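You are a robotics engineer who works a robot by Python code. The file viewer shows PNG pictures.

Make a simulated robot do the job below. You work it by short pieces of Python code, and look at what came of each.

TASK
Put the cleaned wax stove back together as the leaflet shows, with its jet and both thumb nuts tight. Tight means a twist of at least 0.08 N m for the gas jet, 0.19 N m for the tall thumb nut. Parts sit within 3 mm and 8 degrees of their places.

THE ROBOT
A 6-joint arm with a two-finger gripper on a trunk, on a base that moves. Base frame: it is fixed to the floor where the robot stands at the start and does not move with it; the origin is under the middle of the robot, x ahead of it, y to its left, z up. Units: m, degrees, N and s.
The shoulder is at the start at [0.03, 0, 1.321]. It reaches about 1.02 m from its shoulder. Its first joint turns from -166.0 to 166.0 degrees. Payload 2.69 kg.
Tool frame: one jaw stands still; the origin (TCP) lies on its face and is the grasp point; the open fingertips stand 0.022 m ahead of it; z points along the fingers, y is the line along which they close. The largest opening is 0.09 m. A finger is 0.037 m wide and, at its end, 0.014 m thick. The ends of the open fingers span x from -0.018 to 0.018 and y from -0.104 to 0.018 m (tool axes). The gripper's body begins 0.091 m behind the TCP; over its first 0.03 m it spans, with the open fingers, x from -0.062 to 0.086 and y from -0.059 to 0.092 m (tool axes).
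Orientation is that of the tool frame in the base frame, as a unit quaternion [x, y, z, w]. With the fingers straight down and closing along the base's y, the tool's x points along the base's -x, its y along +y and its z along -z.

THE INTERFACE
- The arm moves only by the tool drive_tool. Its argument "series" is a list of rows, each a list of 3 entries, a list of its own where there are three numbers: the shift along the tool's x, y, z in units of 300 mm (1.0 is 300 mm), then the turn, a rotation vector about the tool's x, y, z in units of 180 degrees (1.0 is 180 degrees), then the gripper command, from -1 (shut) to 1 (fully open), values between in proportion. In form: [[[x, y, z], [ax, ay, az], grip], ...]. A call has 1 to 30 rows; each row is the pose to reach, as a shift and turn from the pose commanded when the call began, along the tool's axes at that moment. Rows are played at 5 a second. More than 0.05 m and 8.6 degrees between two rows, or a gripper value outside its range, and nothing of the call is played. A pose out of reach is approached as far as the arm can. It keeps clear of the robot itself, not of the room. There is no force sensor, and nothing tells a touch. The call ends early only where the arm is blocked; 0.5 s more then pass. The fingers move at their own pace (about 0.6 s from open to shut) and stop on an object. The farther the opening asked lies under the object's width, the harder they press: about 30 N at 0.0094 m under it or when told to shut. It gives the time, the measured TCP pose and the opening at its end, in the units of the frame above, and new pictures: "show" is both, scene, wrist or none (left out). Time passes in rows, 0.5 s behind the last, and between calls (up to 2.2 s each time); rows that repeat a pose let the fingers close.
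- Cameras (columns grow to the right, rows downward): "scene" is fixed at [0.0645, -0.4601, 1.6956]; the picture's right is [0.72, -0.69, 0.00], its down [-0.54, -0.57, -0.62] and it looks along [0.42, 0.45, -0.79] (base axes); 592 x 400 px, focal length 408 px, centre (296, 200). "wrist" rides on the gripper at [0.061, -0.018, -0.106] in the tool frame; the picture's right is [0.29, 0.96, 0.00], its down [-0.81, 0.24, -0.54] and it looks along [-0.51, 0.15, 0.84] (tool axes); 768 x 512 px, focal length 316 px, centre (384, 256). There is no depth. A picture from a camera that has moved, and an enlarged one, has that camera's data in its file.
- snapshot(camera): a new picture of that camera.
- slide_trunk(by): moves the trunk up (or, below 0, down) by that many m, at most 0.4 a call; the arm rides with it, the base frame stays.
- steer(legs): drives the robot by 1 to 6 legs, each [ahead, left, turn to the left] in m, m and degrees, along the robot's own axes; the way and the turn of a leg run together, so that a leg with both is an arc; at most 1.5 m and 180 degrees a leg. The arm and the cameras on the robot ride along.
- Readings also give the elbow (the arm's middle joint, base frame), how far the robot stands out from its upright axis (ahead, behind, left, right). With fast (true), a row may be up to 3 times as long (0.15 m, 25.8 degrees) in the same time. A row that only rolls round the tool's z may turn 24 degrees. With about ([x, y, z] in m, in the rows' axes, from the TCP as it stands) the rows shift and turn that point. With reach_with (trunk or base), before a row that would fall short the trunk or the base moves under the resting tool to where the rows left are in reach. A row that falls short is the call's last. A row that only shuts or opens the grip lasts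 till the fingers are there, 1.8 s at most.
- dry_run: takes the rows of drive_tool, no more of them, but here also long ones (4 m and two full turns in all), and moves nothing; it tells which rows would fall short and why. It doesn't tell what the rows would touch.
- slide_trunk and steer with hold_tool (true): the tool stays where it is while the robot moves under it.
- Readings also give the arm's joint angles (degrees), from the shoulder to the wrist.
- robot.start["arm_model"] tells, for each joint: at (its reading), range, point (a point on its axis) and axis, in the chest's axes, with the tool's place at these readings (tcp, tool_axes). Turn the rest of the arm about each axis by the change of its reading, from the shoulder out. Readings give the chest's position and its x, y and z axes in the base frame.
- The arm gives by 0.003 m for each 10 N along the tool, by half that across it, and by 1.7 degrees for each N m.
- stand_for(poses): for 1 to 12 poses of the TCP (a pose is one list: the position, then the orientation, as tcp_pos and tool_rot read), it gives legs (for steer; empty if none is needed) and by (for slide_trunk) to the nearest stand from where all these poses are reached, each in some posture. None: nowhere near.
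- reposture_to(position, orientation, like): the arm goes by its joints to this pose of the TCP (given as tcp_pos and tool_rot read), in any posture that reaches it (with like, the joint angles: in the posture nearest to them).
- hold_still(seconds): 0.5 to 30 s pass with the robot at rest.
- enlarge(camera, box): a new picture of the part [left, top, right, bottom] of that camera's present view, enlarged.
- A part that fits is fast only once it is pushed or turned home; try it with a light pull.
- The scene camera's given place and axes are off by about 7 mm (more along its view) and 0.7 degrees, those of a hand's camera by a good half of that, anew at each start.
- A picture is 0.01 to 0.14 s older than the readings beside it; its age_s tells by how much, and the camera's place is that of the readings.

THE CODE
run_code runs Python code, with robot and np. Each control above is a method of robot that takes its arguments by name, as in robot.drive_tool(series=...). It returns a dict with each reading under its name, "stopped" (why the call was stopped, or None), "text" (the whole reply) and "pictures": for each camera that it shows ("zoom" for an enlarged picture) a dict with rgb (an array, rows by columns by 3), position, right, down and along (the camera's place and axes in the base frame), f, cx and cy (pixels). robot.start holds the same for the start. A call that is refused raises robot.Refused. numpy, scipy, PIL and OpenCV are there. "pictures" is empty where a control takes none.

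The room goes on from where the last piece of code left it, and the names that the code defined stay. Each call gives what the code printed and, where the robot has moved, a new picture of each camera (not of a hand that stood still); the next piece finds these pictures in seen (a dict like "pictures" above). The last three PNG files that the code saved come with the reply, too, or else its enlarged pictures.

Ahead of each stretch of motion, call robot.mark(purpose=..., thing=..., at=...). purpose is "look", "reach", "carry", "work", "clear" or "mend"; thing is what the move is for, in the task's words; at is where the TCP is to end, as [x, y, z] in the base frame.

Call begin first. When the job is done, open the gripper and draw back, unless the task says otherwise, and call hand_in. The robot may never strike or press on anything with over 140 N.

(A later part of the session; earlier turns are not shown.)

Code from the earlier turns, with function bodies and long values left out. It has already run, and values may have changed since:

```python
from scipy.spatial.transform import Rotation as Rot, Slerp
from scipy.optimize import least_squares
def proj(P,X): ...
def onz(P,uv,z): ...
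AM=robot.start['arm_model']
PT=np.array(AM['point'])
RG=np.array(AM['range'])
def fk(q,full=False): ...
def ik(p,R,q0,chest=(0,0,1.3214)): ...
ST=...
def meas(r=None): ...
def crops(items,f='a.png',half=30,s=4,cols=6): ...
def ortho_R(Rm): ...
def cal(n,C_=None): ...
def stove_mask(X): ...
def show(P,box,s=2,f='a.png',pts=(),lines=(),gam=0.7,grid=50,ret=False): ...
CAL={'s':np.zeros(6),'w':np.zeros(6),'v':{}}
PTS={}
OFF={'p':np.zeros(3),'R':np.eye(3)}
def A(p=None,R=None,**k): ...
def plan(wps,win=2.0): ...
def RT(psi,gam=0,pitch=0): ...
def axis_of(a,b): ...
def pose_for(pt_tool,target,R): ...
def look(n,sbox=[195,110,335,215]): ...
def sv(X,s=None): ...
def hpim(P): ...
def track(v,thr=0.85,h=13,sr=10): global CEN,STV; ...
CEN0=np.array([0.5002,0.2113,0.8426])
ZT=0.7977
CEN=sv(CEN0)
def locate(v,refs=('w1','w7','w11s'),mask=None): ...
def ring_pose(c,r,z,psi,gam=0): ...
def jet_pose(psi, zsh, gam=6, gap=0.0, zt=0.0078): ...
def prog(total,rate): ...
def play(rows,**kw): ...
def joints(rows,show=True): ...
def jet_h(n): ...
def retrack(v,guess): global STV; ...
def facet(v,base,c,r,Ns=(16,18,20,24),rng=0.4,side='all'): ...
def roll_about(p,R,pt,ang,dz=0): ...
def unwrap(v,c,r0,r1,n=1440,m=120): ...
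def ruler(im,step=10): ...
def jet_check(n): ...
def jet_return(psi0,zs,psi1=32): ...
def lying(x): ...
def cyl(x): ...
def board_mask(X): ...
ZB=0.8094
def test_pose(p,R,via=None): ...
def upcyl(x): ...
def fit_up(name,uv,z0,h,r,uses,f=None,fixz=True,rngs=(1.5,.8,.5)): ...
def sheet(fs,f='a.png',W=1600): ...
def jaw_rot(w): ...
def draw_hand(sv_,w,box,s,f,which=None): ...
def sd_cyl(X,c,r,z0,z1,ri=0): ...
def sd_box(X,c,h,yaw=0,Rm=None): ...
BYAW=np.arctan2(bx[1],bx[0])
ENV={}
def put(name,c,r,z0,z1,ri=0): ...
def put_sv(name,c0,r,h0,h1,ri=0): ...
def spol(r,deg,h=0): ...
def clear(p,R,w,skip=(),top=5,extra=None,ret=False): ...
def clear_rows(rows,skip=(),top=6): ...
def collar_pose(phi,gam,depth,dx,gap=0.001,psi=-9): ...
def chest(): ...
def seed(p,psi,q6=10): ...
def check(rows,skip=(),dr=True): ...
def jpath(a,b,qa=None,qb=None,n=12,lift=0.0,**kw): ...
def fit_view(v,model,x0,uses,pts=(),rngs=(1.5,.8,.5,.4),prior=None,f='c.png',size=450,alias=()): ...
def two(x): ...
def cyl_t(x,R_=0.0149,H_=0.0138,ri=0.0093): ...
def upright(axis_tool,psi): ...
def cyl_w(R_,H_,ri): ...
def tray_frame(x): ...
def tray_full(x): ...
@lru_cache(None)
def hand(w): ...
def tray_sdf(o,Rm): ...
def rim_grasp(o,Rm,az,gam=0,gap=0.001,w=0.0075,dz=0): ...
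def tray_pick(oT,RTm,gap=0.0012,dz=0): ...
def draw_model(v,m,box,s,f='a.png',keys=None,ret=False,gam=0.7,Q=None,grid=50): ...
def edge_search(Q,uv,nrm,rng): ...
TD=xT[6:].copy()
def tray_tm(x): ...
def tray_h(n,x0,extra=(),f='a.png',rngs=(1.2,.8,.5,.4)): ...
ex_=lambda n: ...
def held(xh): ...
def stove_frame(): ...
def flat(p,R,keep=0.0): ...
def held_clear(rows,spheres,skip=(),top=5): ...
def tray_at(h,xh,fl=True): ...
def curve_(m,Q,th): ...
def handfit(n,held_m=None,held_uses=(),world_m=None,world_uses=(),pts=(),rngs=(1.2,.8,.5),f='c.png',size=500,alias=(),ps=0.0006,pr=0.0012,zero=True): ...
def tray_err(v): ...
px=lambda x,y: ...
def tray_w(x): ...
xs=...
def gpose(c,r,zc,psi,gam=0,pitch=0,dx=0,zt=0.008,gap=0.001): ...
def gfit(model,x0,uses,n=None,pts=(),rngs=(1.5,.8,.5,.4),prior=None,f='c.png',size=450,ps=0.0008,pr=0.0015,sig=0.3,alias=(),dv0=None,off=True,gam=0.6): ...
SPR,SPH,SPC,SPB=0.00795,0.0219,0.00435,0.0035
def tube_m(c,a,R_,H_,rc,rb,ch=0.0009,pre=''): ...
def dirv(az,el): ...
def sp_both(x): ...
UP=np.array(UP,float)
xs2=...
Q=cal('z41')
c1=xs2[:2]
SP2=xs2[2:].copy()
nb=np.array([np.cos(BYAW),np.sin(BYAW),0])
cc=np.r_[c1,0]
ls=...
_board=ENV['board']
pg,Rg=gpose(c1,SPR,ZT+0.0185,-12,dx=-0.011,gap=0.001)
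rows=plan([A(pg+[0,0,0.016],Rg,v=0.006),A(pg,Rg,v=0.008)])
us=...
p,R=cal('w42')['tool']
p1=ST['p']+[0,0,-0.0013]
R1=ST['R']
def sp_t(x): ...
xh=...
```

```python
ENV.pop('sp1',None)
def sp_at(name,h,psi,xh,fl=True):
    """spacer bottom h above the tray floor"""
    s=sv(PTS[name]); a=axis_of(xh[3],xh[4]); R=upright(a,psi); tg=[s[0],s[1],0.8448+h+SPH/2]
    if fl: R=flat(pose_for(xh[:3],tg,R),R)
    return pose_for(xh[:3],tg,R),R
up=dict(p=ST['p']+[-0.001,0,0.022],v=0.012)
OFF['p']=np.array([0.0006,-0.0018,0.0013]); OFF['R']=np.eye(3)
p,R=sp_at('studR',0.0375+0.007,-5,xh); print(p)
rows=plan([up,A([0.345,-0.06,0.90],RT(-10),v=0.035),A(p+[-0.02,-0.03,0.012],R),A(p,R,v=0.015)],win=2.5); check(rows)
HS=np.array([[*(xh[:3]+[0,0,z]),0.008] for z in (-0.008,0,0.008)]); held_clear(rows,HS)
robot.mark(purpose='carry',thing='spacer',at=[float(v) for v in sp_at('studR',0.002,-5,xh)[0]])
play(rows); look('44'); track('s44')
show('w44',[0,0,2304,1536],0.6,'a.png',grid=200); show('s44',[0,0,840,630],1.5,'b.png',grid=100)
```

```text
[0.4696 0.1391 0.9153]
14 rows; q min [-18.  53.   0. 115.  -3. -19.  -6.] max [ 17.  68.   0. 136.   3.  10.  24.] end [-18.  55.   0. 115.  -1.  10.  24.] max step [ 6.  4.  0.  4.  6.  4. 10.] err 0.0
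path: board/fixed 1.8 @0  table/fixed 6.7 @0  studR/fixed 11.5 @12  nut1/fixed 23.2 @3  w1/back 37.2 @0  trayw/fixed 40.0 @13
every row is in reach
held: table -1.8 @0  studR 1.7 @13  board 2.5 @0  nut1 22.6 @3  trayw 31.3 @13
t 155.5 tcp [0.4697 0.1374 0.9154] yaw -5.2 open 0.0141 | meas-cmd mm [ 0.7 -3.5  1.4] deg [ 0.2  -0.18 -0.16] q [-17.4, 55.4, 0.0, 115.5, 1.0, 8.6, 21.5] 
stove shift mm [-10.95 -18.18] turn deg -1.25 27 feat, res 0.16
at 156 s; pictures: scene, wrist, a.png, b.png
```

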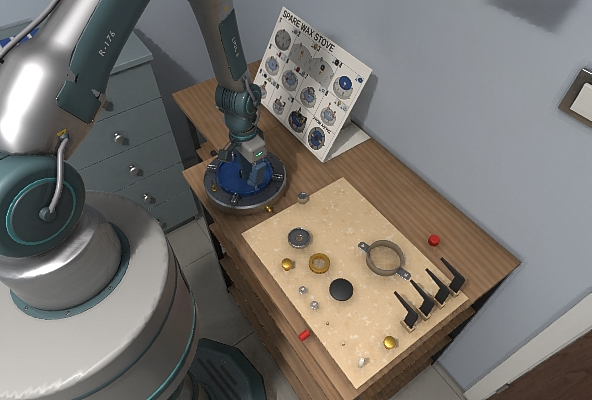

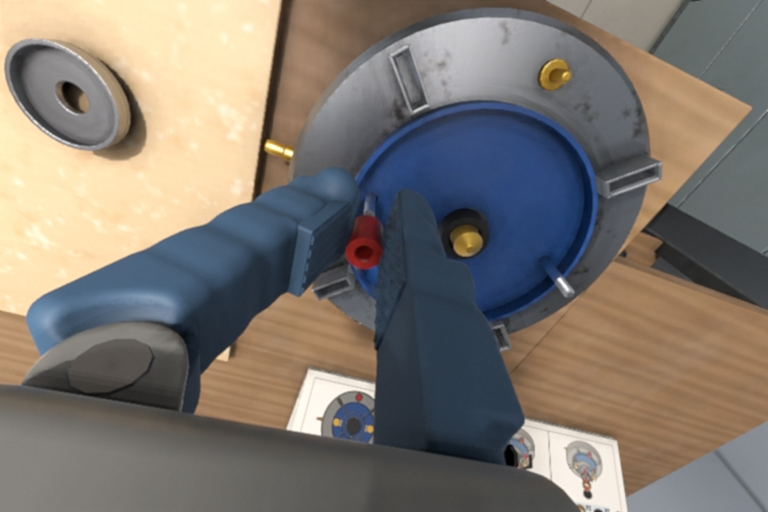

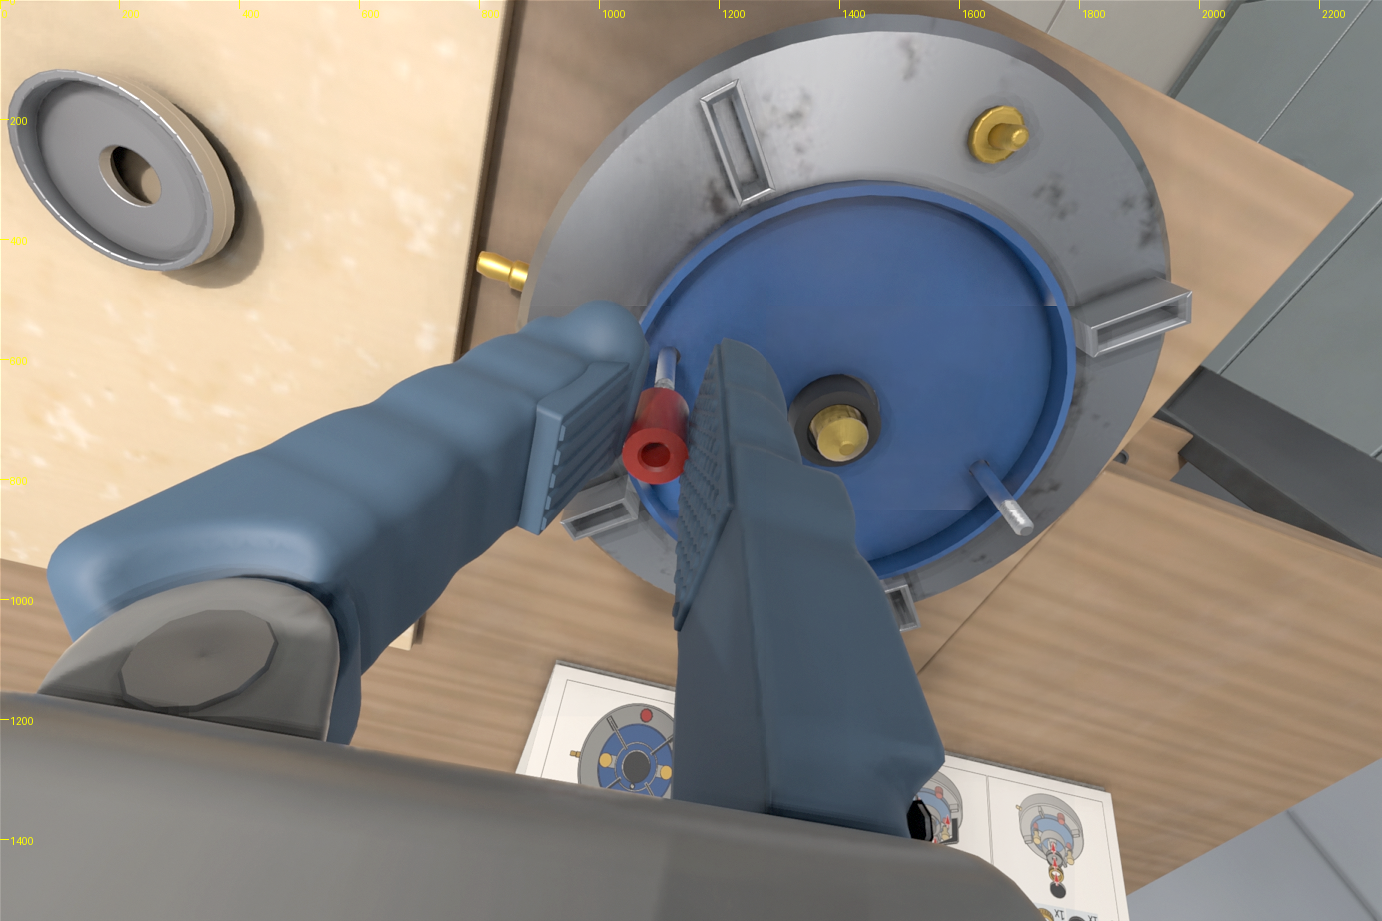

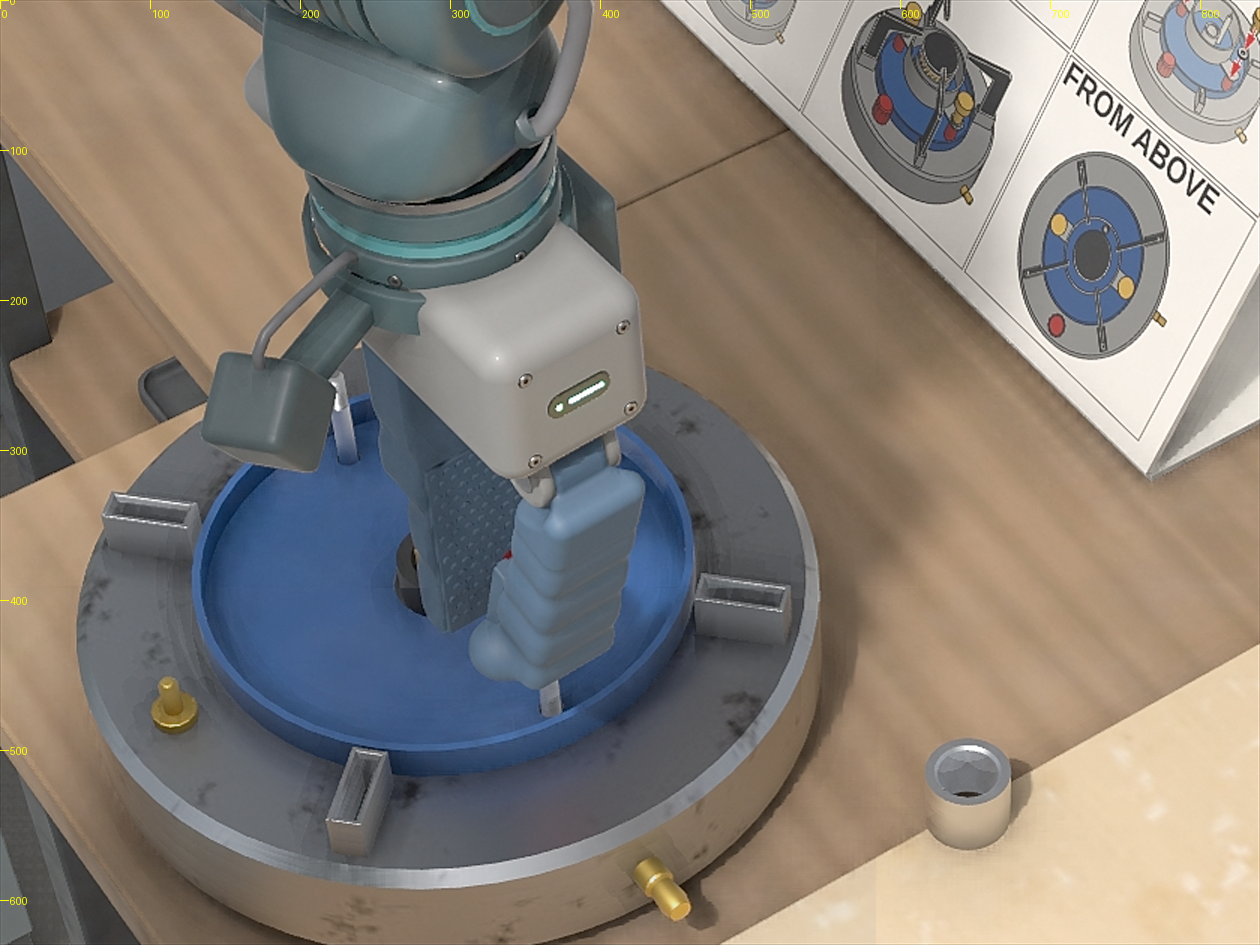

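```python
TRAYC=(xs[:3]-CEN)  # tray centre relative to the stove's
def stove_m(x=None):
    m={}
    for k in ['studL','studR']:
        s=sv(PTS[k]); m[k]=(None,s-[0,0,0.036],s-[0,0,0.003],0.003); m[k+'t']=(s,0.0018,UP); m[k+'lo']=(None,s-[0,0,0.036],s-[0,0,0.02],0.003); m[k+'hi']=(None,s-[0,0,0.012],s-[0,0,0.002],0.003)
    s=sv(PTS['valve']); m['valve']=(None,s-[0,0,0.011],s-[0,0,0.002],0.003)
    s=sv(PTS['pin']); m['pin']=(None,s-[0,0,0.012],s-[0,0,0.002],0.0015)
    m['collar']=(CEN+[0,0,0.014],0.0149,UP); m['jet']=(CEN+[0,0,0.0265],0.0022,UP)
    t=CEN+TRAYC; m['ttop']=(t+[0,0,TD[2]],TD[0],UP); m['ttopi']=(t+[0,0,TD[2]],TD[1],UP)
    return m
ring=lambda X:(np.hypot(X[...,0]-CEN0[0],X[...,1]-CEN0[1])>0.082)&stove_mask(X)
CAL['v']['w44']=np.zeros(6)
try: locate('w44',mask=ring)
except Exception as e: print(e)
Q=cal('w44'); crops([(k,'w44',proj(Q,X)) for k,X in [('studL',sv(PTS['studL'])),('studRb',sv(PTS['studR'])-[0,0,0.0375]),('valve',sv(PTS['valve'])),('jet',CEN+[0,0,0.0265])]],half=50,s=4,cols=4)
```

```text
w44 10 pts, med res mm 0.09 dv [-1.23  0.05  0.13] tool [0.4683 0.1384 0.9153]
OFF [-0.62 -2.55  1.29] [ 0.24 -0.14 -0.13]
at 156 s; pictures: a.png
```

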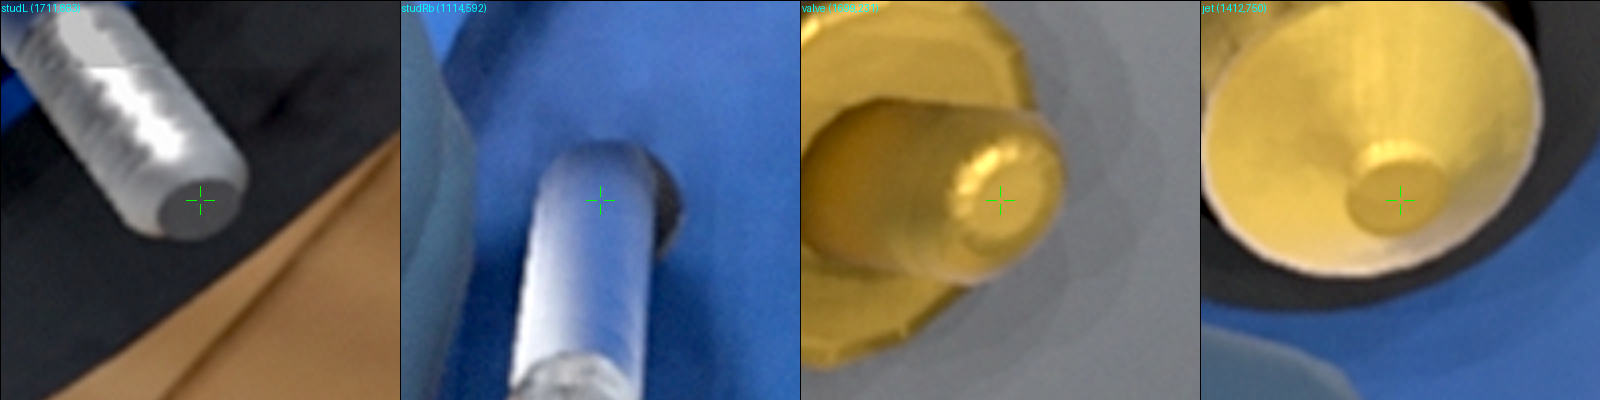

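```python
us_h=lambda n:[('t:w'+n,'top',(-60,60)),('t:w'+n,'top','far'),('t:w'+n,'ch','all'),('t:w'+n,'bot',(-40,40))]
xh=gfit(sp_t,xh,us_h('44'),f=None,prior=lambda x:[x[3]/0.005,x[4]/0.005])
def sp_err(n,name):
    p,R=cal('w'+n)['tool']; b=p+R@sp_t(xh)['bot'][0]; print('bottom - stud top',((b-sv(PTS[name]))*1000).round(2))
sp_err('44','studR')
pe,Re=sp_at('studR',0.002,-5,xh); clear(pe,Re,0.0141); clear(pe,Re,0.02)
rows=plan([A(*sp_at('studR',0.040,-5,xh),n=1.5),A(*sp_at('studR',0.030,-5,xh),v=0.004),A(*sp_at('studR',0.020,-5,xh),v=0.007)]); joints(rows); play(rows)
look('45'); track('s45'); CAL['v']['w45']=CAL['v']['w44'].copy()
xh2=gfit(sp_t,xh,us_h('45'),f=None,prior=lambda x:[x[3]/0.005,x[4]/0.005]); show('w45',[950,500,1250,850],3,'a.png')
```

```text
fit [-0.0094 -0.0073  0.0141 -0.0008  0.0017] res 0.034
bottom - stud top [-1.72 -0.73  7.93]
trayw/edge 0.2  studR/fixed 3.9  trayf/fixed 4.8  stove/fixed 6.8  collar/fixed 25.2
trayw/edge 2.0  studR/fixed 3.9  trayf/fixed 4.8  stove/fixed 6.8  collar/fixed 25.2
8 rows; q min [-18.  55.   0. 113.  -1.   8.  23.] max [-18.  59.   0. 115.  -1.  10.  23.] end [-18.  59.   0. 113.  -1.   8.  23.] max step [0. 1. 0. 0. 0. 0. 0.] err 0.0
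t 157.4 tcp [0.4702 0.139  0.8898] yaw -4.6 open 0.0141 | meas-cmd mm [-0.5 -2.7  1.2] deg [ 0.15 -0.24  0.29] q [-17.5, 59.0, 0.0, 113.4, 0.8, 7.3, 21.4] 
stove shift mm [-10.88 -18.16] turn deg -1.24 26 feat, res 0.20
fit [-0.0093 -0.0074  0.0139 -0.0022  0.0016] res 0.044
at 157 s; pictures: scene, wrist, a.png
```

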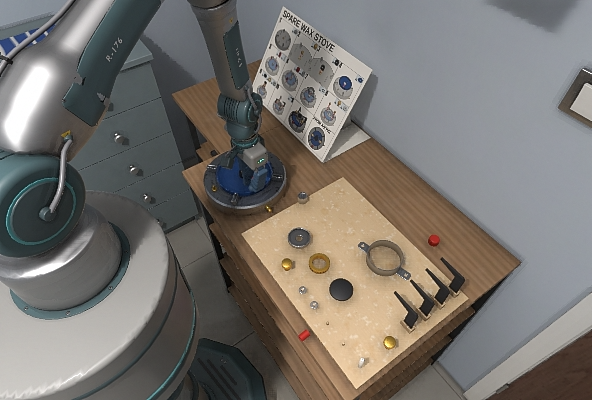

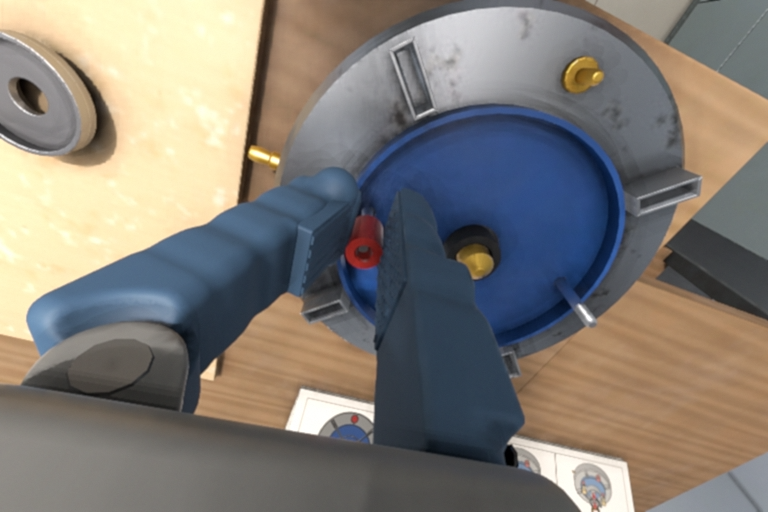

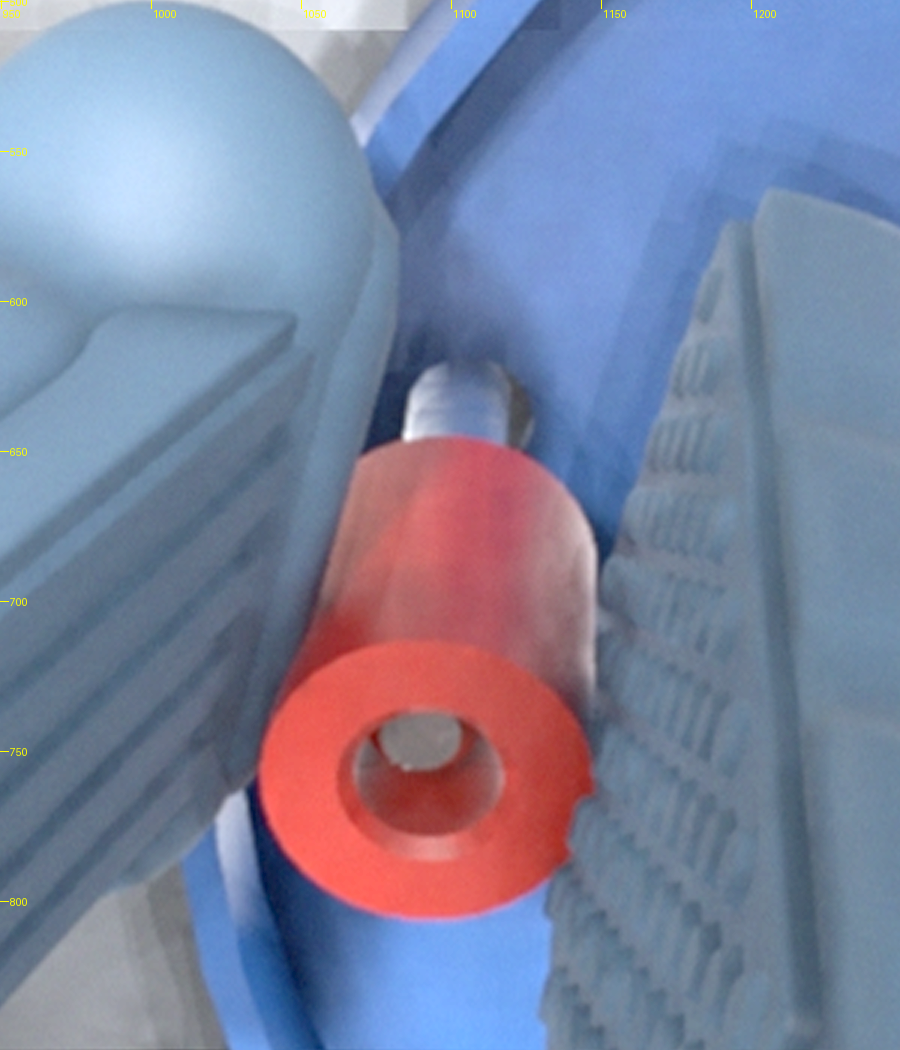

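```python
xh1=xh2.copy()
print({k:AM[k] for k in AM if k!='joints'}); print(PT,RG)
S,Lb=hand(0.014); print({l:(S[Lb==l,:3].min(0).round(3).tolist(),S[Lb==l,:3].max(0).round(3).tolist(),S[Lb==l,3].max().round(3)) for l in set(Lb)})
put_sv('spR',PTS['studR'],0.008,0.002,0.024)
sL=sv(PTS['studL'])
def horiz(az,el=0):
    z=dirv(np.radians(az),np.radians(-el)); y=np.cross(z,UP); y/=np.linalg.norm(y); return np.stack([np.cross(y,z),y,z],1)
ch=chest()
for az in range(-90,181,30):
    R=horiz(az); p=pose_for([-0.007,-0.0075,0.012],[sL[0],sL[1],0.8448+0.015+0.011],R); best=None
    for q5 in (-120,-60,0,60,120):
      for q6 in (-80,80):
        for q7 in (-90,0,90):
            q,e=ik(p,R,[-25,65,0,100,q5,q6,q7],ch)
            if e<0.5:
                c=np.abs(q-np.array([40,68,0,125,0,-15,-35]))[4:].max()
                if best is None or c<best[0]: best=(c,q)
    print(az,None if best is None else best[1].round(0),end=' '); clear(p,R,0.014,top=4)
```

```text
{'at': [-72.81, 30.45, 0.0, 120.37, 0.02, 29.11, 72.78], 'range': [[-164.0, 164.0], [-84.0, 118.0], [0.0, 0.0], [2.0, 147.0], [-164.0, 164.0], [-115.0, 115.0], [-172.0, 172.0]], 'point': [[0.0287, -0.0027, -0.1724], [0.0285, -0.0031, 0.0007], [0.0466, 0.0555, 0.1058], [0.099, 0.225, 0.3309], [0.1265, 0.314, 0.2458], [0.1635, 0.4331, 0.0239], [0.1636, 0.4334, -0.0461]], 'axis': [[0.0011, 0.0024, -1.0], [-0.9553, 0.2956, -0.0004], [0.0, 0.0, 0.0], [-0.9553, 0.2956, -0.0004], [0.1451, 0.4678, -0.8718], [-0.9552, 0.2959, -0.0002], [0.0013, 0.0035, -1.0]], 'slides': [False, False, False, False, False, False, False], 'tcp': [0.1638, 0.434, -0.2141], 'tool_axes': [[-1.0, -0.0001, -0.0013], [-0.0001, 1.0, 0.0035], [0.0013, 0.0035, -1.0]]}
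[[ 0.0287 -0.0027 -0.1724]
 [ 0.0285 -0.0031  0.0007]
 [ 0.0466  0.0555  0.1058]
 [ 0.099   0.225   0.3309]
 [ 0.1265  0.314   0.2458]
 [ 0.1635  0.4331  0.0239]
 [ 0.1636  0.4334 -0.0461]] [[-164.  164.]
 [ -84.  118.]
 [   0.    0.]
 [   2.  147.]
 [-164.  164.]
 [-115.  115.]
 [-172.  172.]]
{np.str_('bump'): ([-0.009, -0.037, 0.008], [0.009, -0.037, 0.008], np.float64(0.006)), np.str_('wrist'): ([0.0, 0.0, -0.24], [0.0, 0.0, -0.15], np.float64(0.07)), np.str_('mid'): ([-0.009, -0.051, -0.072], [0.009, -0.029, -0.002], np.float64(0.007)), np.str_('body'): ([-0.02, -0.052, -0.125], [0.02, 0.02, -0.1], np.float64(0.011)), np.str_('box'): ([-0.045, 0.0, -0.108], [-0.045, 0.0, -0.108], np.float64(0.022)), np.str_('edge'): ([-0.008, -0.022, 0.01], [0.008, -0.022, 0.01], np.float64(0.007)), np.str_('back'): ([-0.009, -0.062, -0.074], [0.009, -0.039, -0.0], np.float64(0.007)), np.str_('lamp'): ([-0.045, 0.07, -0.165], [0.04, 0.12, -0.1], np.float64(0.035)), np.str_('mpad'): ([-0.011, -0.028, -0.027], [0.011, -0.019, 0.002], np.float64(0.002)), np.str_('fixed'): ([-0.016, 0.002, -0.088], [0.016, 0.022, 0.02], np.float64(0.002)), np.str_('cam'): ([0.068, -0.02, -0.114], [0.068, -0.02, -0.114], np.float64(0.026)), np.str_('tip'): ([-0.012, -0.026, 0.008], [0.012, -0.026, 0.008], np.float64(0.009))}
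-90 None trayw/tip 1.6  studL/fixed 4.0  table/wrist 10.1  trayf/tip 11.4
-60 [-54. 100.   0.  57. -67.  99. -21.] trayw/tip 1.6  studL/fixed 4.0  trayf/tip 11.5  table/box 13.1
-30 [-57.  94.   0.  86. -93.  90.  -1.] sock1/fixed 1.7  trayw/tip 2.4  studL/fixed 4.0  stove/lamp 10.3
0 [ -49.   94.    0.  103. -130.  101.   13.] stove/lamp -16.3  trayw/tip 2.1  studL/fixed 4.0  sock1/mid 6.5
30 None stove/box -31.8  trayw/lamp -12.8  sock2/lamp -10.4  valve/body -8.8
60 [ -5.  94.   0. 101. 125.  98. -12.] stove/box -31.8  sock2/wrist -21.6  trayw/wrist -16.0  trayf/box -12.2
90 [-0. 94.  0. 81. 90. 90.  5.] stove/box -31.8  trayw/wrist -18.1  trayf/box -12.2  spR/wrist -11.5
120 [ -4. 103.   0.  49.  67. 102.  26.] stove/box -31.8  sock3/wrist -15.2  trayf/box -8.9  trayw/box -8.9
150 None leaflet/wrist -39.1  stove/box -18.0  sock0/fixed 1.7  trayw/body 3.4
180 None leaflet/wrist -47.8  sock0/fixed 2.8  studL/fixed 4.0  trayw/fixed 5.7
at 157 s; pictures: none, as the robot has not moved
```

```python
xh=xh1; locate('w45',mask=ring); sp_err('45','studR')
pe,Re=sp_at('studR',0.003,-5,xh); clear(pe,Re,0.0141,skip=('spR',))
rows=plan([A(pe,Re,v=0.008)]); play(rows)
robot.mark(purpose='clear',thing='spacer',at=[float(v) for v in pe+[0,0,0.04]])
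p1=ST['p']+ST['R'][:,1]*0.0015
play([(ST['p'],ST['R'],0.021),(p1,ST['R'],0.021)])
look('46'); track('s46')
show('w46',[950,500,1250,850],3,'a.png')
def lie_pose(c,az,gam,dx,zt,gap=0.001):
    R=RT(np.degrees(az)-180,gam); return pose_for([dx,-(SPR+gap),zt],c,R),R
c2=np.r_[SP2[:2],ZT+SPR]
for gam in (8,10,12,14):
    for zt in (0.012,0.013,0.014,0.015):
        p,R=lie_pose(c2,SP2[3],gam,-0.009,zt); o=clear(p,R,0.0141,ret=True); S,Lb=hand(0.0141); X=p+S[:,:3]@R.T; zz=X[:,2]-S[:,3]-ZT
        S2,Lb2=hand(0.021); z2=(p+S2[:,:3]@R.T)[:,2]-S2[:,3]-ZT
        print(gam,zt,{l:round(zz[Lb==l].min()*1000,1) for l in ('fixed','tip','edge','bump')},{l:round(z2[Lb2==l].min()*1000,1) for l in ('tip','bump')},'edge h %.1f'%((X[Lb=='edge'][2,2]-ZT)*1000),[a for a in clear(p,R,0.021,ret=True) if a[1]=='board'])
```

```text
w45 6 pts, med res mm 0.10 dv [0.33 0.4  0.47] tool [0.4704 0.1393 0.8901]
OFF [-0.35 -2.34  1.51] [ 0.19 -0.19  0.29]
bottom - stud top [  0.14   0.22 -17.01]
trayw/edge 1.0  studR/fixed 4.0  trayf/fixed 5.6  stove/fixed 7.6  collar/fixed 25.4
t 158.7 tcp [0.4692 0.1394 0.8726] yaw -5.3 open 0.0141 | meas-cmd mm [-1.4 -2.1  1.4] deg [0.03 0.03 0.02] q [-17.5, 61.5, 0.0, 111.7, 0.0, 6.7, 22.8] 
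t 159.8 tcp [0.4705 0.1413 0.8725] yaw -5.3 open 0.0213 | meas-cmd mm [-0.3 -1.7  1.3] deg [0.03 0.03 0.02] q [-17.7, 61.6, 0.0, 111.6, -0.1, 6.8, 23.1] 
stove shift mm [-10.97 -18.03] turn deg -1.17 28 feat, res 0.22
8 0.012 {'fixed': np.float64(-1.0), 'tip': np.float64(0.3), 'edge': np.float64(0.9), 'bump': np.float64(1.9)} {'tip': np.float64(-2.1), 'bump': np.float64(0.5)} edge h 8.3 [(np.float64(6.1), 'board', 'tip')]
8 0.013 {'fixed': np.float64(-0.0), 'tip': np.float64(1.2), 'edge': np.float64(1.9), 'bump': np.float64(2.9)} {'tip': np.float64(-1.1), 'bump': np.float64(1.4)} edge h 9.3 [(np.float64(6.1), 'board', 'tip')]
8 0.014 {'fixed': np.float64(1.0), 'tip': np.float64(2.2), 'edge': np.float64(2.9), 'bump': np.float64(3.9)} {'tip': np.float64(-0.1), 'bump': np.float64(2.4)} edge h 10.3 [(np.float64(6.1), 'board', 'tip')]
8 0.015 {'fixed': np.float64(2.0), 'tip': np.float64(3.2), 'edge': np.float64(3.9), 'bump': np.float64(4.9)} {'tip': np.float64(0.9), 'bump': np.float64(3.4)} edge h 11.3 [(np.float64(6.1), 'board', 'tip')]
10 0.012 {'fixed': np.float64(-0.6), 'tip': np.float64(-0.4), 'edge': np.float64(0.5), 'bump': np.float64(1.0)} {'tip': np.float64(-2.9), 'bump': np.float64(-0.8)} edge h 7.9 [(np.float64(6.1), 'board', 'tip')]
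10 0.013 {'fixed': np.float64(0.4), 'tip': np.float64(0.6), 'edge': np.float64(1.4), 'bump': np.float64(1.9)} {'tip': np.float64(-1.9), 'bump': np.float64(0.2)} edge h 8.8 [(np.float64(6.1), 'board', 'tip')]
10 0.014 {'fixed': np.float64(1.4), 'tip': np.float64(1.6), 'edge': np.float64(2.4), 'bump': np.float64(2.9)} {'tip': np.float64(-1.0), 'bump': np.float64(1.2)} edge h 9.8 [(np.float64(6.1), 'board', 'tip')]
10 0.015 {'fixed': np.float64(2.3), 'tip': np.float64(2.6), 'edge': np.float64(3.4), 'bump': np.float64(3.9)} {'tip': np.float64(0.0), 'bump': np.float64(2.2)} edge h 10.8 [(np.float64(6.1), 'board', 'tip')]
12 0.012 {'fixed': np.float64(-0.2), 'tip': np.float64(-1.0), 'edge': np.float64(-0.0), 'bump': np.float64(-0.0)} {'tip': np.float64(-3.8), 'bump': np.float64(-2.0)} edge h 7.4 [(np.float64(6.1), 'board', 'tip')]
12 0.013 {'fixed': np.float64(0.8), 'tip': np.float64(0.0), 'edge': np.float64(1.0), 'bump': np.float64(0.9)} {'tip': np.float64(-2.8), 'bump': np.float64(-1.0)} edge h 8.4 [(np.float64(6.1), 'board', 'tip')]
12 0.014 {'fixed': np.float64(1.8), 'tip': np.float64(1.0), 'edge': np.float64(1.9), 'bump': np.float64(1.9)} {'tip': np.float64(-1.8), 'bump': np.float64(-0.0)} edge h 9.3 [(np.float64(6.1), 'board', 'tip')]
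12 0.015 {'fixed': np.float64(2.7), 'tip': np.float64(2.0), 'edge': np.float64(2.9), 'bump': np.float64(2.9)} {'tip': np.float64(-0.8), 'bump': np.float64(0.9)} edge h 10.3 [(np.float64(6.1), 'board', 'tip')]
14 0.012 {'fixed': np.float64(0.2), 'tip': np.float64(-1.6), 'edge': np.float64(-0.5), 'bump': np.float64(-1.0)} {'tip': np.float64(-4.6), 'bump': np.float64(-3.2)} edge h 6.9 [(np.float64(6.1), 'board', 'tip')]
14 0.013 {'fixed': np.float64(1.2), 'tip': np.float64(-0.6), 'edge': np.float64(0.5), 'bump': np.float64(-0.0)} {'tip': np.float64(-3.6), 'bump': np.float64(-2.2)} edge h 7.9 [(np.float64(6.1), 'board', 'tip')]
14 0.014 {'fixed': np.float64(2.2), 'tip': np.float64(0.4), 'edge': np.float64(1.5), 'bump': np.float64(0.9)} {'tip': np.float64(-2.7), 'bump': np.float64(-1.3)} edge h 8.9 [(np.float64(6.1), 'board', 'tip')]
14 0.015 {'fixed': np.float64(3.1), 'tip': np.float64(1.3), 'edge': np.float64(2.4), 'bump': np.float64(1.9)} {'tip': np.float64(-1.7), 'bump': np.float64(-0.3)} edge h 9.8 [(np.float64(6.1), 'board', 'tip')]
at 160 s; pictures: scene, wrist, a.png
```

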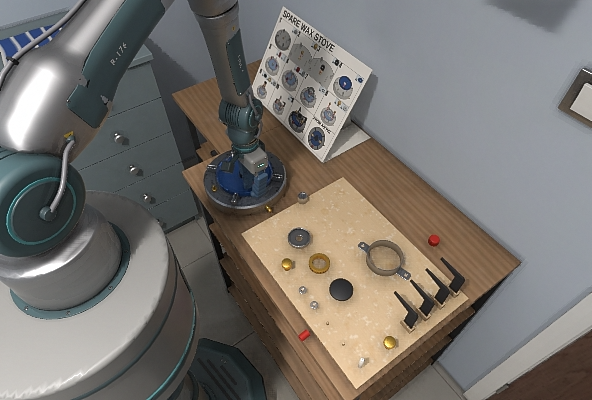

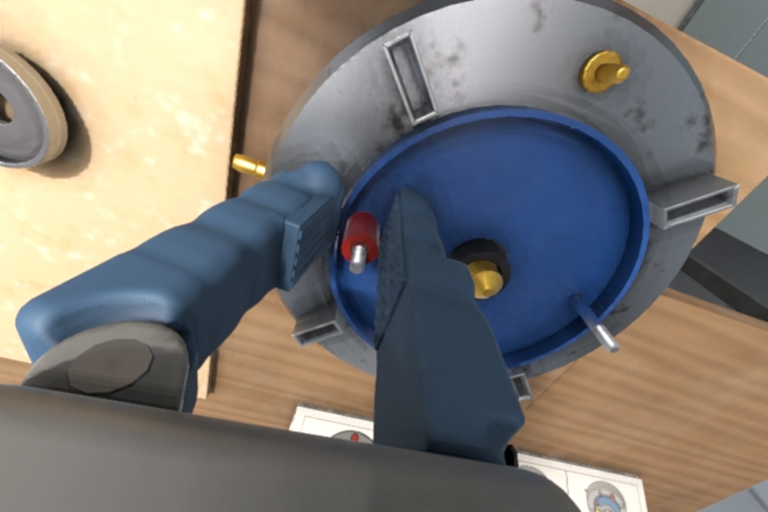

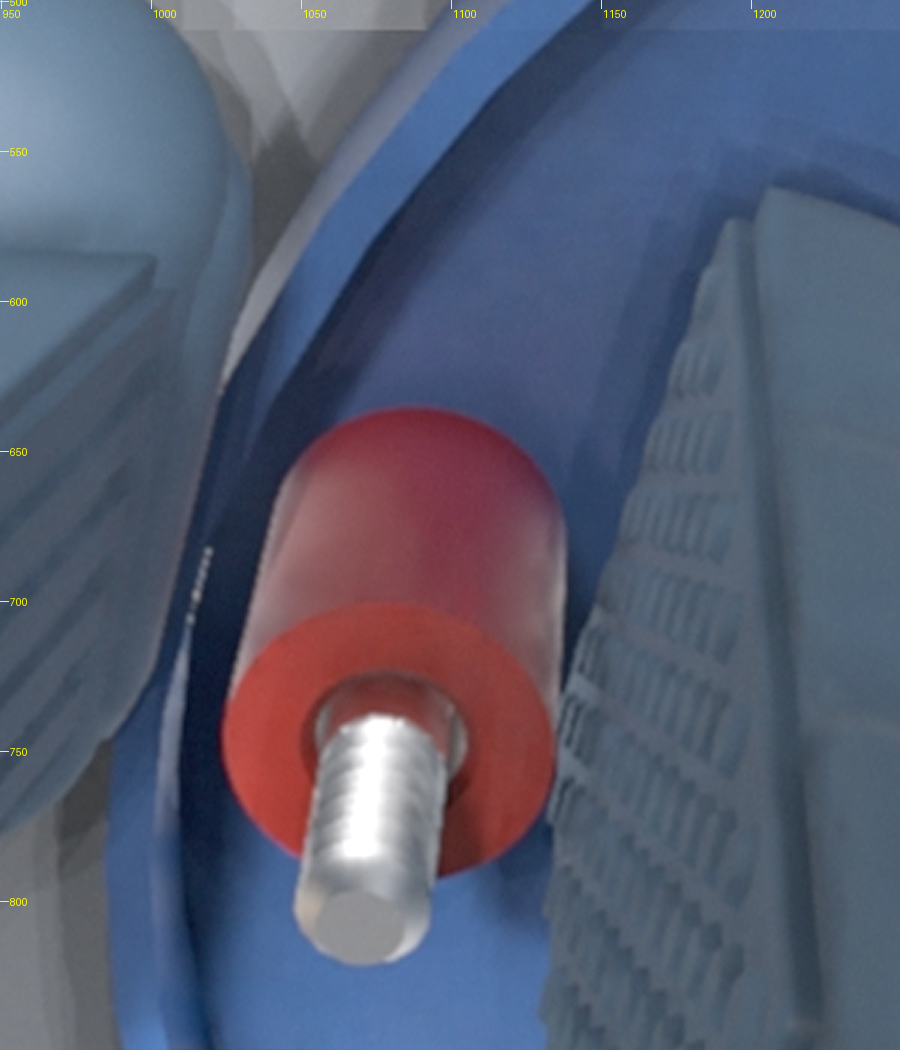

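```python
OFF['p']=np.array([0.0009,-0.0005,0.0005]); OFF['R']=np.eye(3)
pg,Rg=lie_pose(c2,SP2[3],9,-0.008,0.0143,gap=0.0012); ch=chest()
hv=A(pg+[0,0,0.022],Rg); hv2=A(pg+[0,0,0.05],Rg)
for s in ([40,65,0,125,-50,-10,10],[40,65,0,125,120,10,-150]):
    print(ik(hv['p'],hv['R'],s,ch))
qb=ik(hv2['p'],hv2['R'],[40,65,0,125,-50,-10,10],ch)[0]
up=dict(p=ST['p']+[0,0,0.044],R=ST['R'],v=0.02)
wps=[up]+jpath(up,hv2,qb=qb,lift=0.015,w=0.0195)+[dict(hv,v=0.014)]
rows=plan(wps,win=2.5); check(rows); print(joints(rows,False).round(0))
```

```text
(array([ 45.6987,  64.586 ,   0.    , 123.5015, -71.6571,  -7.0033,  30.1815]), np.float64(4.1944983159744297e-13))
(array([  45.6747,   64.5864,    0.    ,  123.478 ,  108.1824,    6.9909, -149.6326]), np.float64(1.868264119108967e-13))
17 rows; q min [ -18.   55.    0.  112.  -24.    1. -150.] max [ 46.  65.   0. 126. 108.   9.  25.] end [  46.   65.    0.  123.  108.    7. -150.] max step [ 7.  2.  0.  1. 82.  2. 89.] err 0.0
path: studR/fixed 1.2 @2  spR/fixed 2.1 @0  trayw/edge 3.7 @0  trayf/fixed 8.8 @0  stove/fixed 10.8 @0  board/tip 15.4 @16
every row is in reach
[[ -18.   61.    0.  112.   -1.    7.   24.]
 [ -18.   59.    0.  113.   -1.    8.   24.]
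 [ -17.   57.    0.  114.   -2.    9.   24.]
 [ -15.   55.    0.  116.   -5.    9.   24.]
 [ -10.   55.    0.  117.  -10.    8.   25.]
 [  -5.   55.    0.  118.  -15.    7.   25.]
 [   1.   55.    0.  119.  -20.    6.   25.]
 [   6.   55.    0.  121.  -24.    5.   22.]
 [  12.   55.    0.  122.  -23.    3.   16.]
 [  19.   55.    0.  123.   -5.    1.   -9.]
 [  26.   56.    0.  124.   77.    1.  -98.]
 [  33.   57.    0.  125.   99.    3. -127.]
 [  40.   59.    0.  126.  100.    5. -135.]
 [  44.   61.    0.  125.   99.    6. -139.]
 [  46.   63.    0.  125.  103.    7. -144.]
 [  46.   64.    0.  124.  107.    7. -148.]
 [  46.   65.    0.  123.  108.    7. -150.]]
at 160 s; pictures: scene, wrist
```

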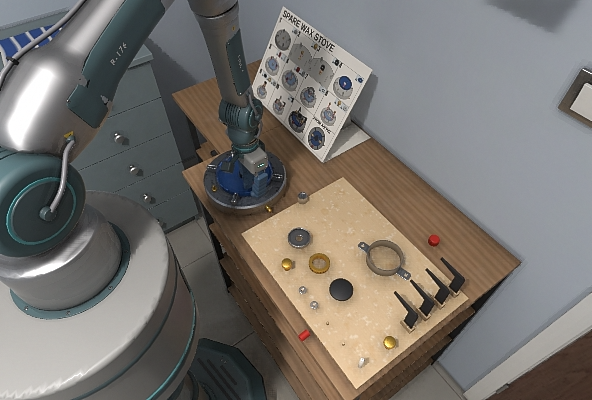

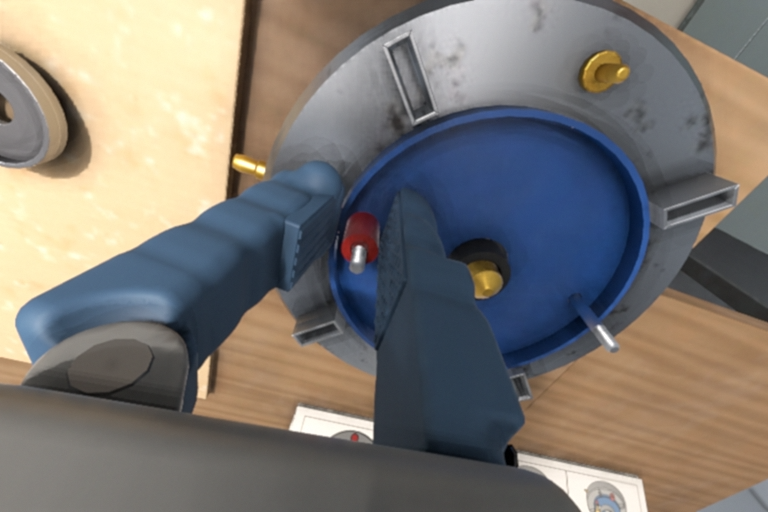

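```python
def jplan(wps,win=2.5,qrate=16,amax=7.6):
    """TCP on straight lines, wrist joints even in time; a waypoint may carry a seed q"""
    ch=chest(); q=ik(ST['p'],ST['R'],np.array(ST['last']['joint angles'],float),ch)[0]; q0=np.array(ST['last']['joint angles'],float)
    if abs(q[4]-q0[4])>25: print('start seed differs',q,q0)
    P=[ST['p']];Qs=[q];W=[ST['w']];T=[0.];Rs=[ST['R']]
    def solve(p,q):
        q=q.copy()
        def f(y): q[[0,1,3]]=y; return (fk(q)[0]+ch-p)*1000
        s=least_squares(f,q[[0,1,3]].copy()); f(s.x); return q,ortho_R(fk(q)[1])
    for w in wps:
        p=np.array(w.get('p',P[-1]),float); ww=w.get('w',W[-1])
        if 'wq' in w: q=Qs[-1].copy(); q[4:]=w['wq']; q,R=solve(p,q)
        else:
            R=w.get('R',Rs[-1]); q,e=ik(p,R,np.array(w.get('q',Qs[-1]),float),ch); assert e<0.5,(e,q)
        ss=np.linspace(0,1,9); RR=[solve(P[-1]+(p-P[-1])*s,Qs[-1]+(q-Qs[-1])*s)[1] for s in ss]
        ang=max(np.degrees(Rot.from_matrix(a.T@b).magnitude()) for a,b in zip(RR,RR[1:]))*8
        dt=max(np.linalg.norm(p-P[-1])/w.get('v',0.044),ang/w.get('a',amax),np.abs(q-Qs[-1]).max()/qrate,w.get('n',0.3))
        P.append(p);Qs.append(q);W.append(ww);T.append(T[-1]+dt);Rs.append(R)
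    P=np.array(P);Qs=np.array(Qs);T=np.array(T); n=int(np.ceil(T[-1]+win-1e-6)); rows=[];JQ=[]
    for t in np.linspace(-win/2,T[-1]+win/2,n+1)[1:]:
        ts=np.clip(t+np.linspace(-win/2,win/2,21),0,T[-1])
        p=np.array([np.interp(ts,T,P[:,k]).mean() for k in range(3)]); q=np.array([np.interp(ts,T,Qs[:,k]).mean() for k in range(7)])
        q,R=solve(p,q); JQ.append(q); rows.append((p,R,W[int(np.clip(np.searchsorted(T,t),1,len(T)-1))]))
    rows[-1]=(P[-1],Rs[-1],W[-1]); JQ=np.array(JQ); ST['jq']=JQ
    an=[np.degrees(Rot.from_matrix(a[1].T@b[1]).magnitude()) for a,b in zip([(0,ST['R'])]+rows,rows)]
    print(len(rows),'rows, max turn %.1f'%max(an),'q min',JQ.min(0).round(0),'max',JQ.max(0).round(0),'end',JQ[-1].round(0)); return rows
up=dict(p=ST['p']+[0,0.001,0.046],v=0.02)
rows=jplan([up,dict(p=[0.36,-0.07,0.91],wq=[-15,-8,5],w=0.0195),dict(hv2,q=[45,65,0,125,-70,-7,30]),dict(hv,v=0.014)])
print(ST['jq'].round(0)); check(rows)
```

```text
17 rows, max turn 2.4 q min [-18.  53.   0. 112. -79.  -8.   9.] max [ 46.  65.   0. 134.  -1.   9.  39.] end [ 46.  65.   0. 124. -72.  -7.  30.]
[[-18.  61.   0. 112.  -1.   7.  24.]
 [-18.  59.   0. 113.  -1.   8.  24.]
 [-18.  57.   0. 114.  -1.   9.  24.]
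 [-16.  55.   0. 117.  -2.   8.  22.]
 [-12.  54.   0. 121.  -4.   6.  19.]
 [ -8.  54.   0. 125.  -7.   2.  16.]
 [ -2.  53.   0. 129.  -9.  -1.  12.]
 [  5.  53.   0. 132. -12.  -4.   9.]
 [ 12.  54.   0. 133. -18.  -7.   9.]
 [ 20.  55.   0. 134. -28.  -8.  13.]
 [ 28.  57.   0. 132. -44.  -7.  21.]
 [ 35.  58.   0. 130. -59.  -7.  30.]
 [ 41.  59.   0. 128. -73.  -7.  37.]
 [ 45.  61.   0. 126. -79.  -7.  39.]
 [ 46.  63.   0. 125. -77.  -7.  36.]
 [ 46.  64.   0. 124. -73.  -7.  32.]
 [ 46.  65.   0. 124. -72.  -7.  30.]]
17 rows; q min [-18.  53.   0. 112. -79.  -8.   9.] max [ 46.  65.   0. 134.  -1.   9.  39.] end [ 46.  65.   0. 124. -72.  -7.  30.] max step [ 8.  2.  0.  4. 16.  3.  9.] err 0.0
path: spR/fixed 2.2 @0  trayw/edge 3.6 @0  studR/fixed 4.1 @2  trayf/fixed 8.7 @0  stove/fixed 10.7 @0  board/tip 15.4 @16
every row is in reach
at 160 s; pictures: scene, wrist
```

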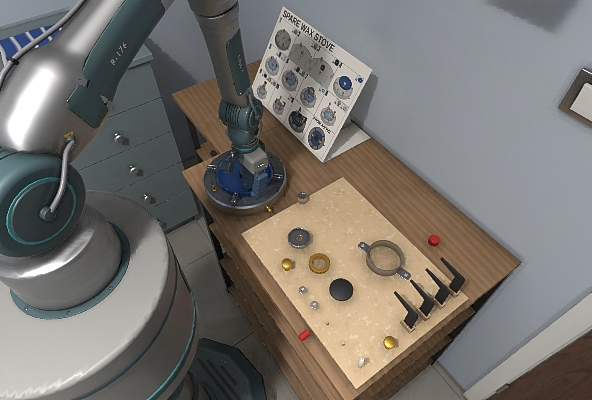

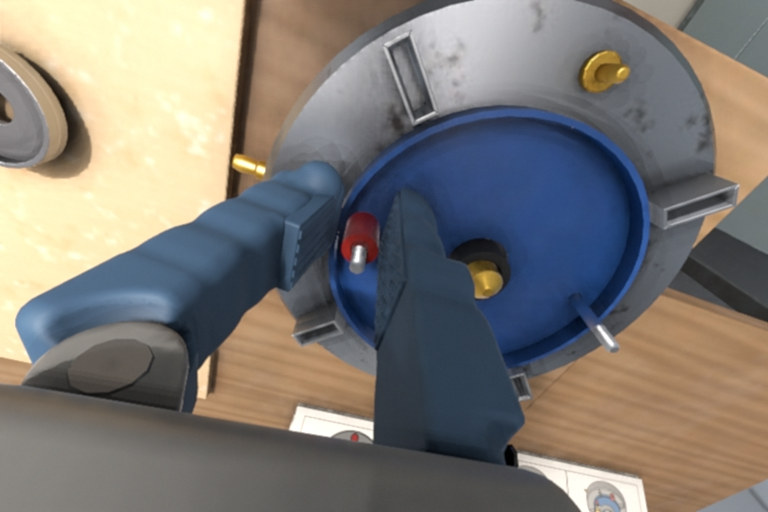

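```python
rows=[(p,R,0.021) for p,R,w in rows]
robot.mark(purpose='reach',thing='spacer',at=[float(v) for v in pg])
play(rows); look('47',[250,270,360,390]); CAL['v']['w47']=np.r_[0,0.002,0,0,0,0]
def sp_l(x): return tube_m(x[:3],dirv(x[3],x[4]),SPR,SPH,SPC,SPB)
draw_model('w47',sp_l(SP2),[0,0,2304,1536],0.6,'a.png',grid=200); show('s47',[0,0,660,720],1.2,'b.png')
```

```text
t 162.8 tcp [0.4082 0.01   0.913 ] yaw -1.3 open 0.0213 | meas-cmd mm [112.8 235.9  70.3] deg [-8.93  1.95  3.55] q [-1.5, 53.9, 0.0, 127.7, -3.3, -0.4, 6.2] 
t: 162.8
tcp_pos: [0.4082, 0.01, 0.913]
tool_rot: [0.011, 1.0, 0.0, -0.013]
opening: 0.0213
joint angles: [-1.5, 53.9, 0.0, 127.7, -3.3, -0.4, 6.2]
elbow: [0.3786, 0.0101, 1.5247]
out of reach, approached as far as the arm can: row 8 (row 8: the arm can't take that pose from this posture; short by 0.043 m and 2.0 degrees)
joints allow a turn about the tool's z of: [330.0, -330.0]
trunk travel left (down, up): [-0.39, 0.15]
robot x, y, heading: [0.0022, 0.0009, -0.2]
stands out: [0.499, 0.27, 0.27, 0.27]
chest position: [0.0031, 0.0004, 1.3211]
chest axes: [[1.0, 0.0, -0.0031], [0.0, 1.0, -0.0001], [0.0031, 0.0001, 1.0]]
Traceback (most recent call last):
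  File "code130", line 3, in <module>
    play(rows); look('47',[250,270,360,390]); CAL['v']['w47']=np.r_[0,0.002,0,0,0,0]
    ~~~~^^^^^^
  File "code52", line 9, in play
    print(r['text']); p,R=meas(r); ST['p']=p-OFF['p']; ST['R']=OFF['R'].T@R; raise RuntimeError('stopped')
                                                                             ^^^^^^^^^^^^^^^^^^^^^^^^^^^^^
RuntimeError: stopped
at 163 s; pictures: scene, wrist
```

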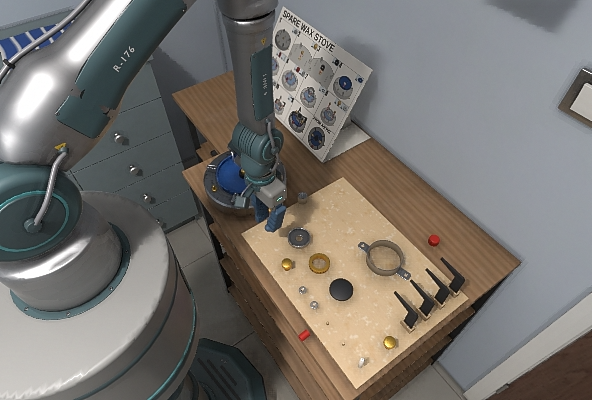

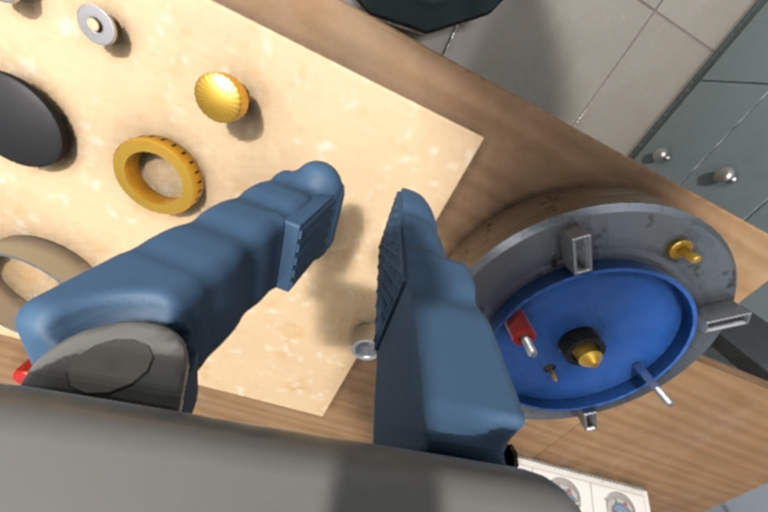

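```python
look('47x',[195,110,335,215])
print(ST['p'],ST['w'])
p_,R_=meas(); ST['p']=p_-np.array([0.0003,-0.002,0.001]); ST['R']=R_
q0=np.array(ST['last']['joint angles']); ch=chest(); pf,Rf=fk(q0); print(pf+ch-p_,np.degrees(Rot.from_matrix(Rf@R_.T).as_rotvec()), ik(ST['p'],ST['R'],q0,ch))
def rows_from(q_s,keys,**kw): return jplan(keys,**kw)
rows=jplan([dict(p=[0.345,-0.06,0.905],R=RT(-3),q=[10,55,0,135,0,-14,-7],v=0.036),dict(hv2,q=[45,65,0,125,-70,-7,30]),dict(hv,v=0.014)],qrate=13)
rows=[(p,R,0.021) for p,R,w in rows]
print(ST['jq'].round(0)); check(rows)
```

```text
[0.4073 0.0105 0.9125] 0.021
[-0.0002  0.0011 -0.002 ] [ 0.1064 -0.3451 -0.1475] (array([ -1.6899,  53.7608,   0.    , 127.5583, -17.2731,   0.241 ,  20.2185]), np.float64(1.3891007183937158e-12))
14 rows, max turn 2.6 q min [ -1.  54.   0. 123. -80. -11.  -3.] max [ 46.  65.   0. 136.  -6.  -1.  39.] end [ 45.  65.   0. 123. -72.  -7.  30.]
[[ -1.  54.   0. 128. -16.  -1.  18.]
 [  2.  54.   0. 131. -12.  -3.  12.]
 [  7.  54.   0. 134.  -6.  -7.   2.]
 [ 12.  55.   0. 136.  -6. -10.  -3.]
 [ 18.  56.   0. 136. -13. -11.  -0.]
 [ 24.  57.   0. 135. -25. -10.   7.]
 [ 29.  58.   0. 133. -38.  -9.  15.]
 [ 35.  58.   0. 131. -51.  -9.  23.]
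 [ 39.  59.   0. 129. -64.  -8.  31.]
 [ 43.  60.   0. 127. -75.  -7.  38.]
 [ 45.  61.   0. 126. -80.  -7.  39.]
 [ 46.  63.   0. 124. -77.  -7.  36.]
 [ 46.  64.   0. 124. -73.  -7.  32.]
 [ 45.  65.   0. 123. -72.  -7.  30.]]
14 rows; q min [ -1.  54.   0. 123. -80. -11.  -3.] max [ 46.  65.   0. 136.  -6.  -1.  39.] end [ 45.  65.   0. 123. -72.  -7.  30.] max step [ 6.  2.  0.  3. 13.  4. 10.] err 0.0
path: board/tip 14.9 @13  table/tip 21.8 @13  nut1/fixed 39.2 @4  peg1/tip 40.2 @13  w2/fixed 41.6 @13  w1/fixed 47.2 @7
every row is in reach
at 163 s; pictures: scene, wrist, 1296_zoom.png, 1297_zoom.png, 1298_zoom.png
```

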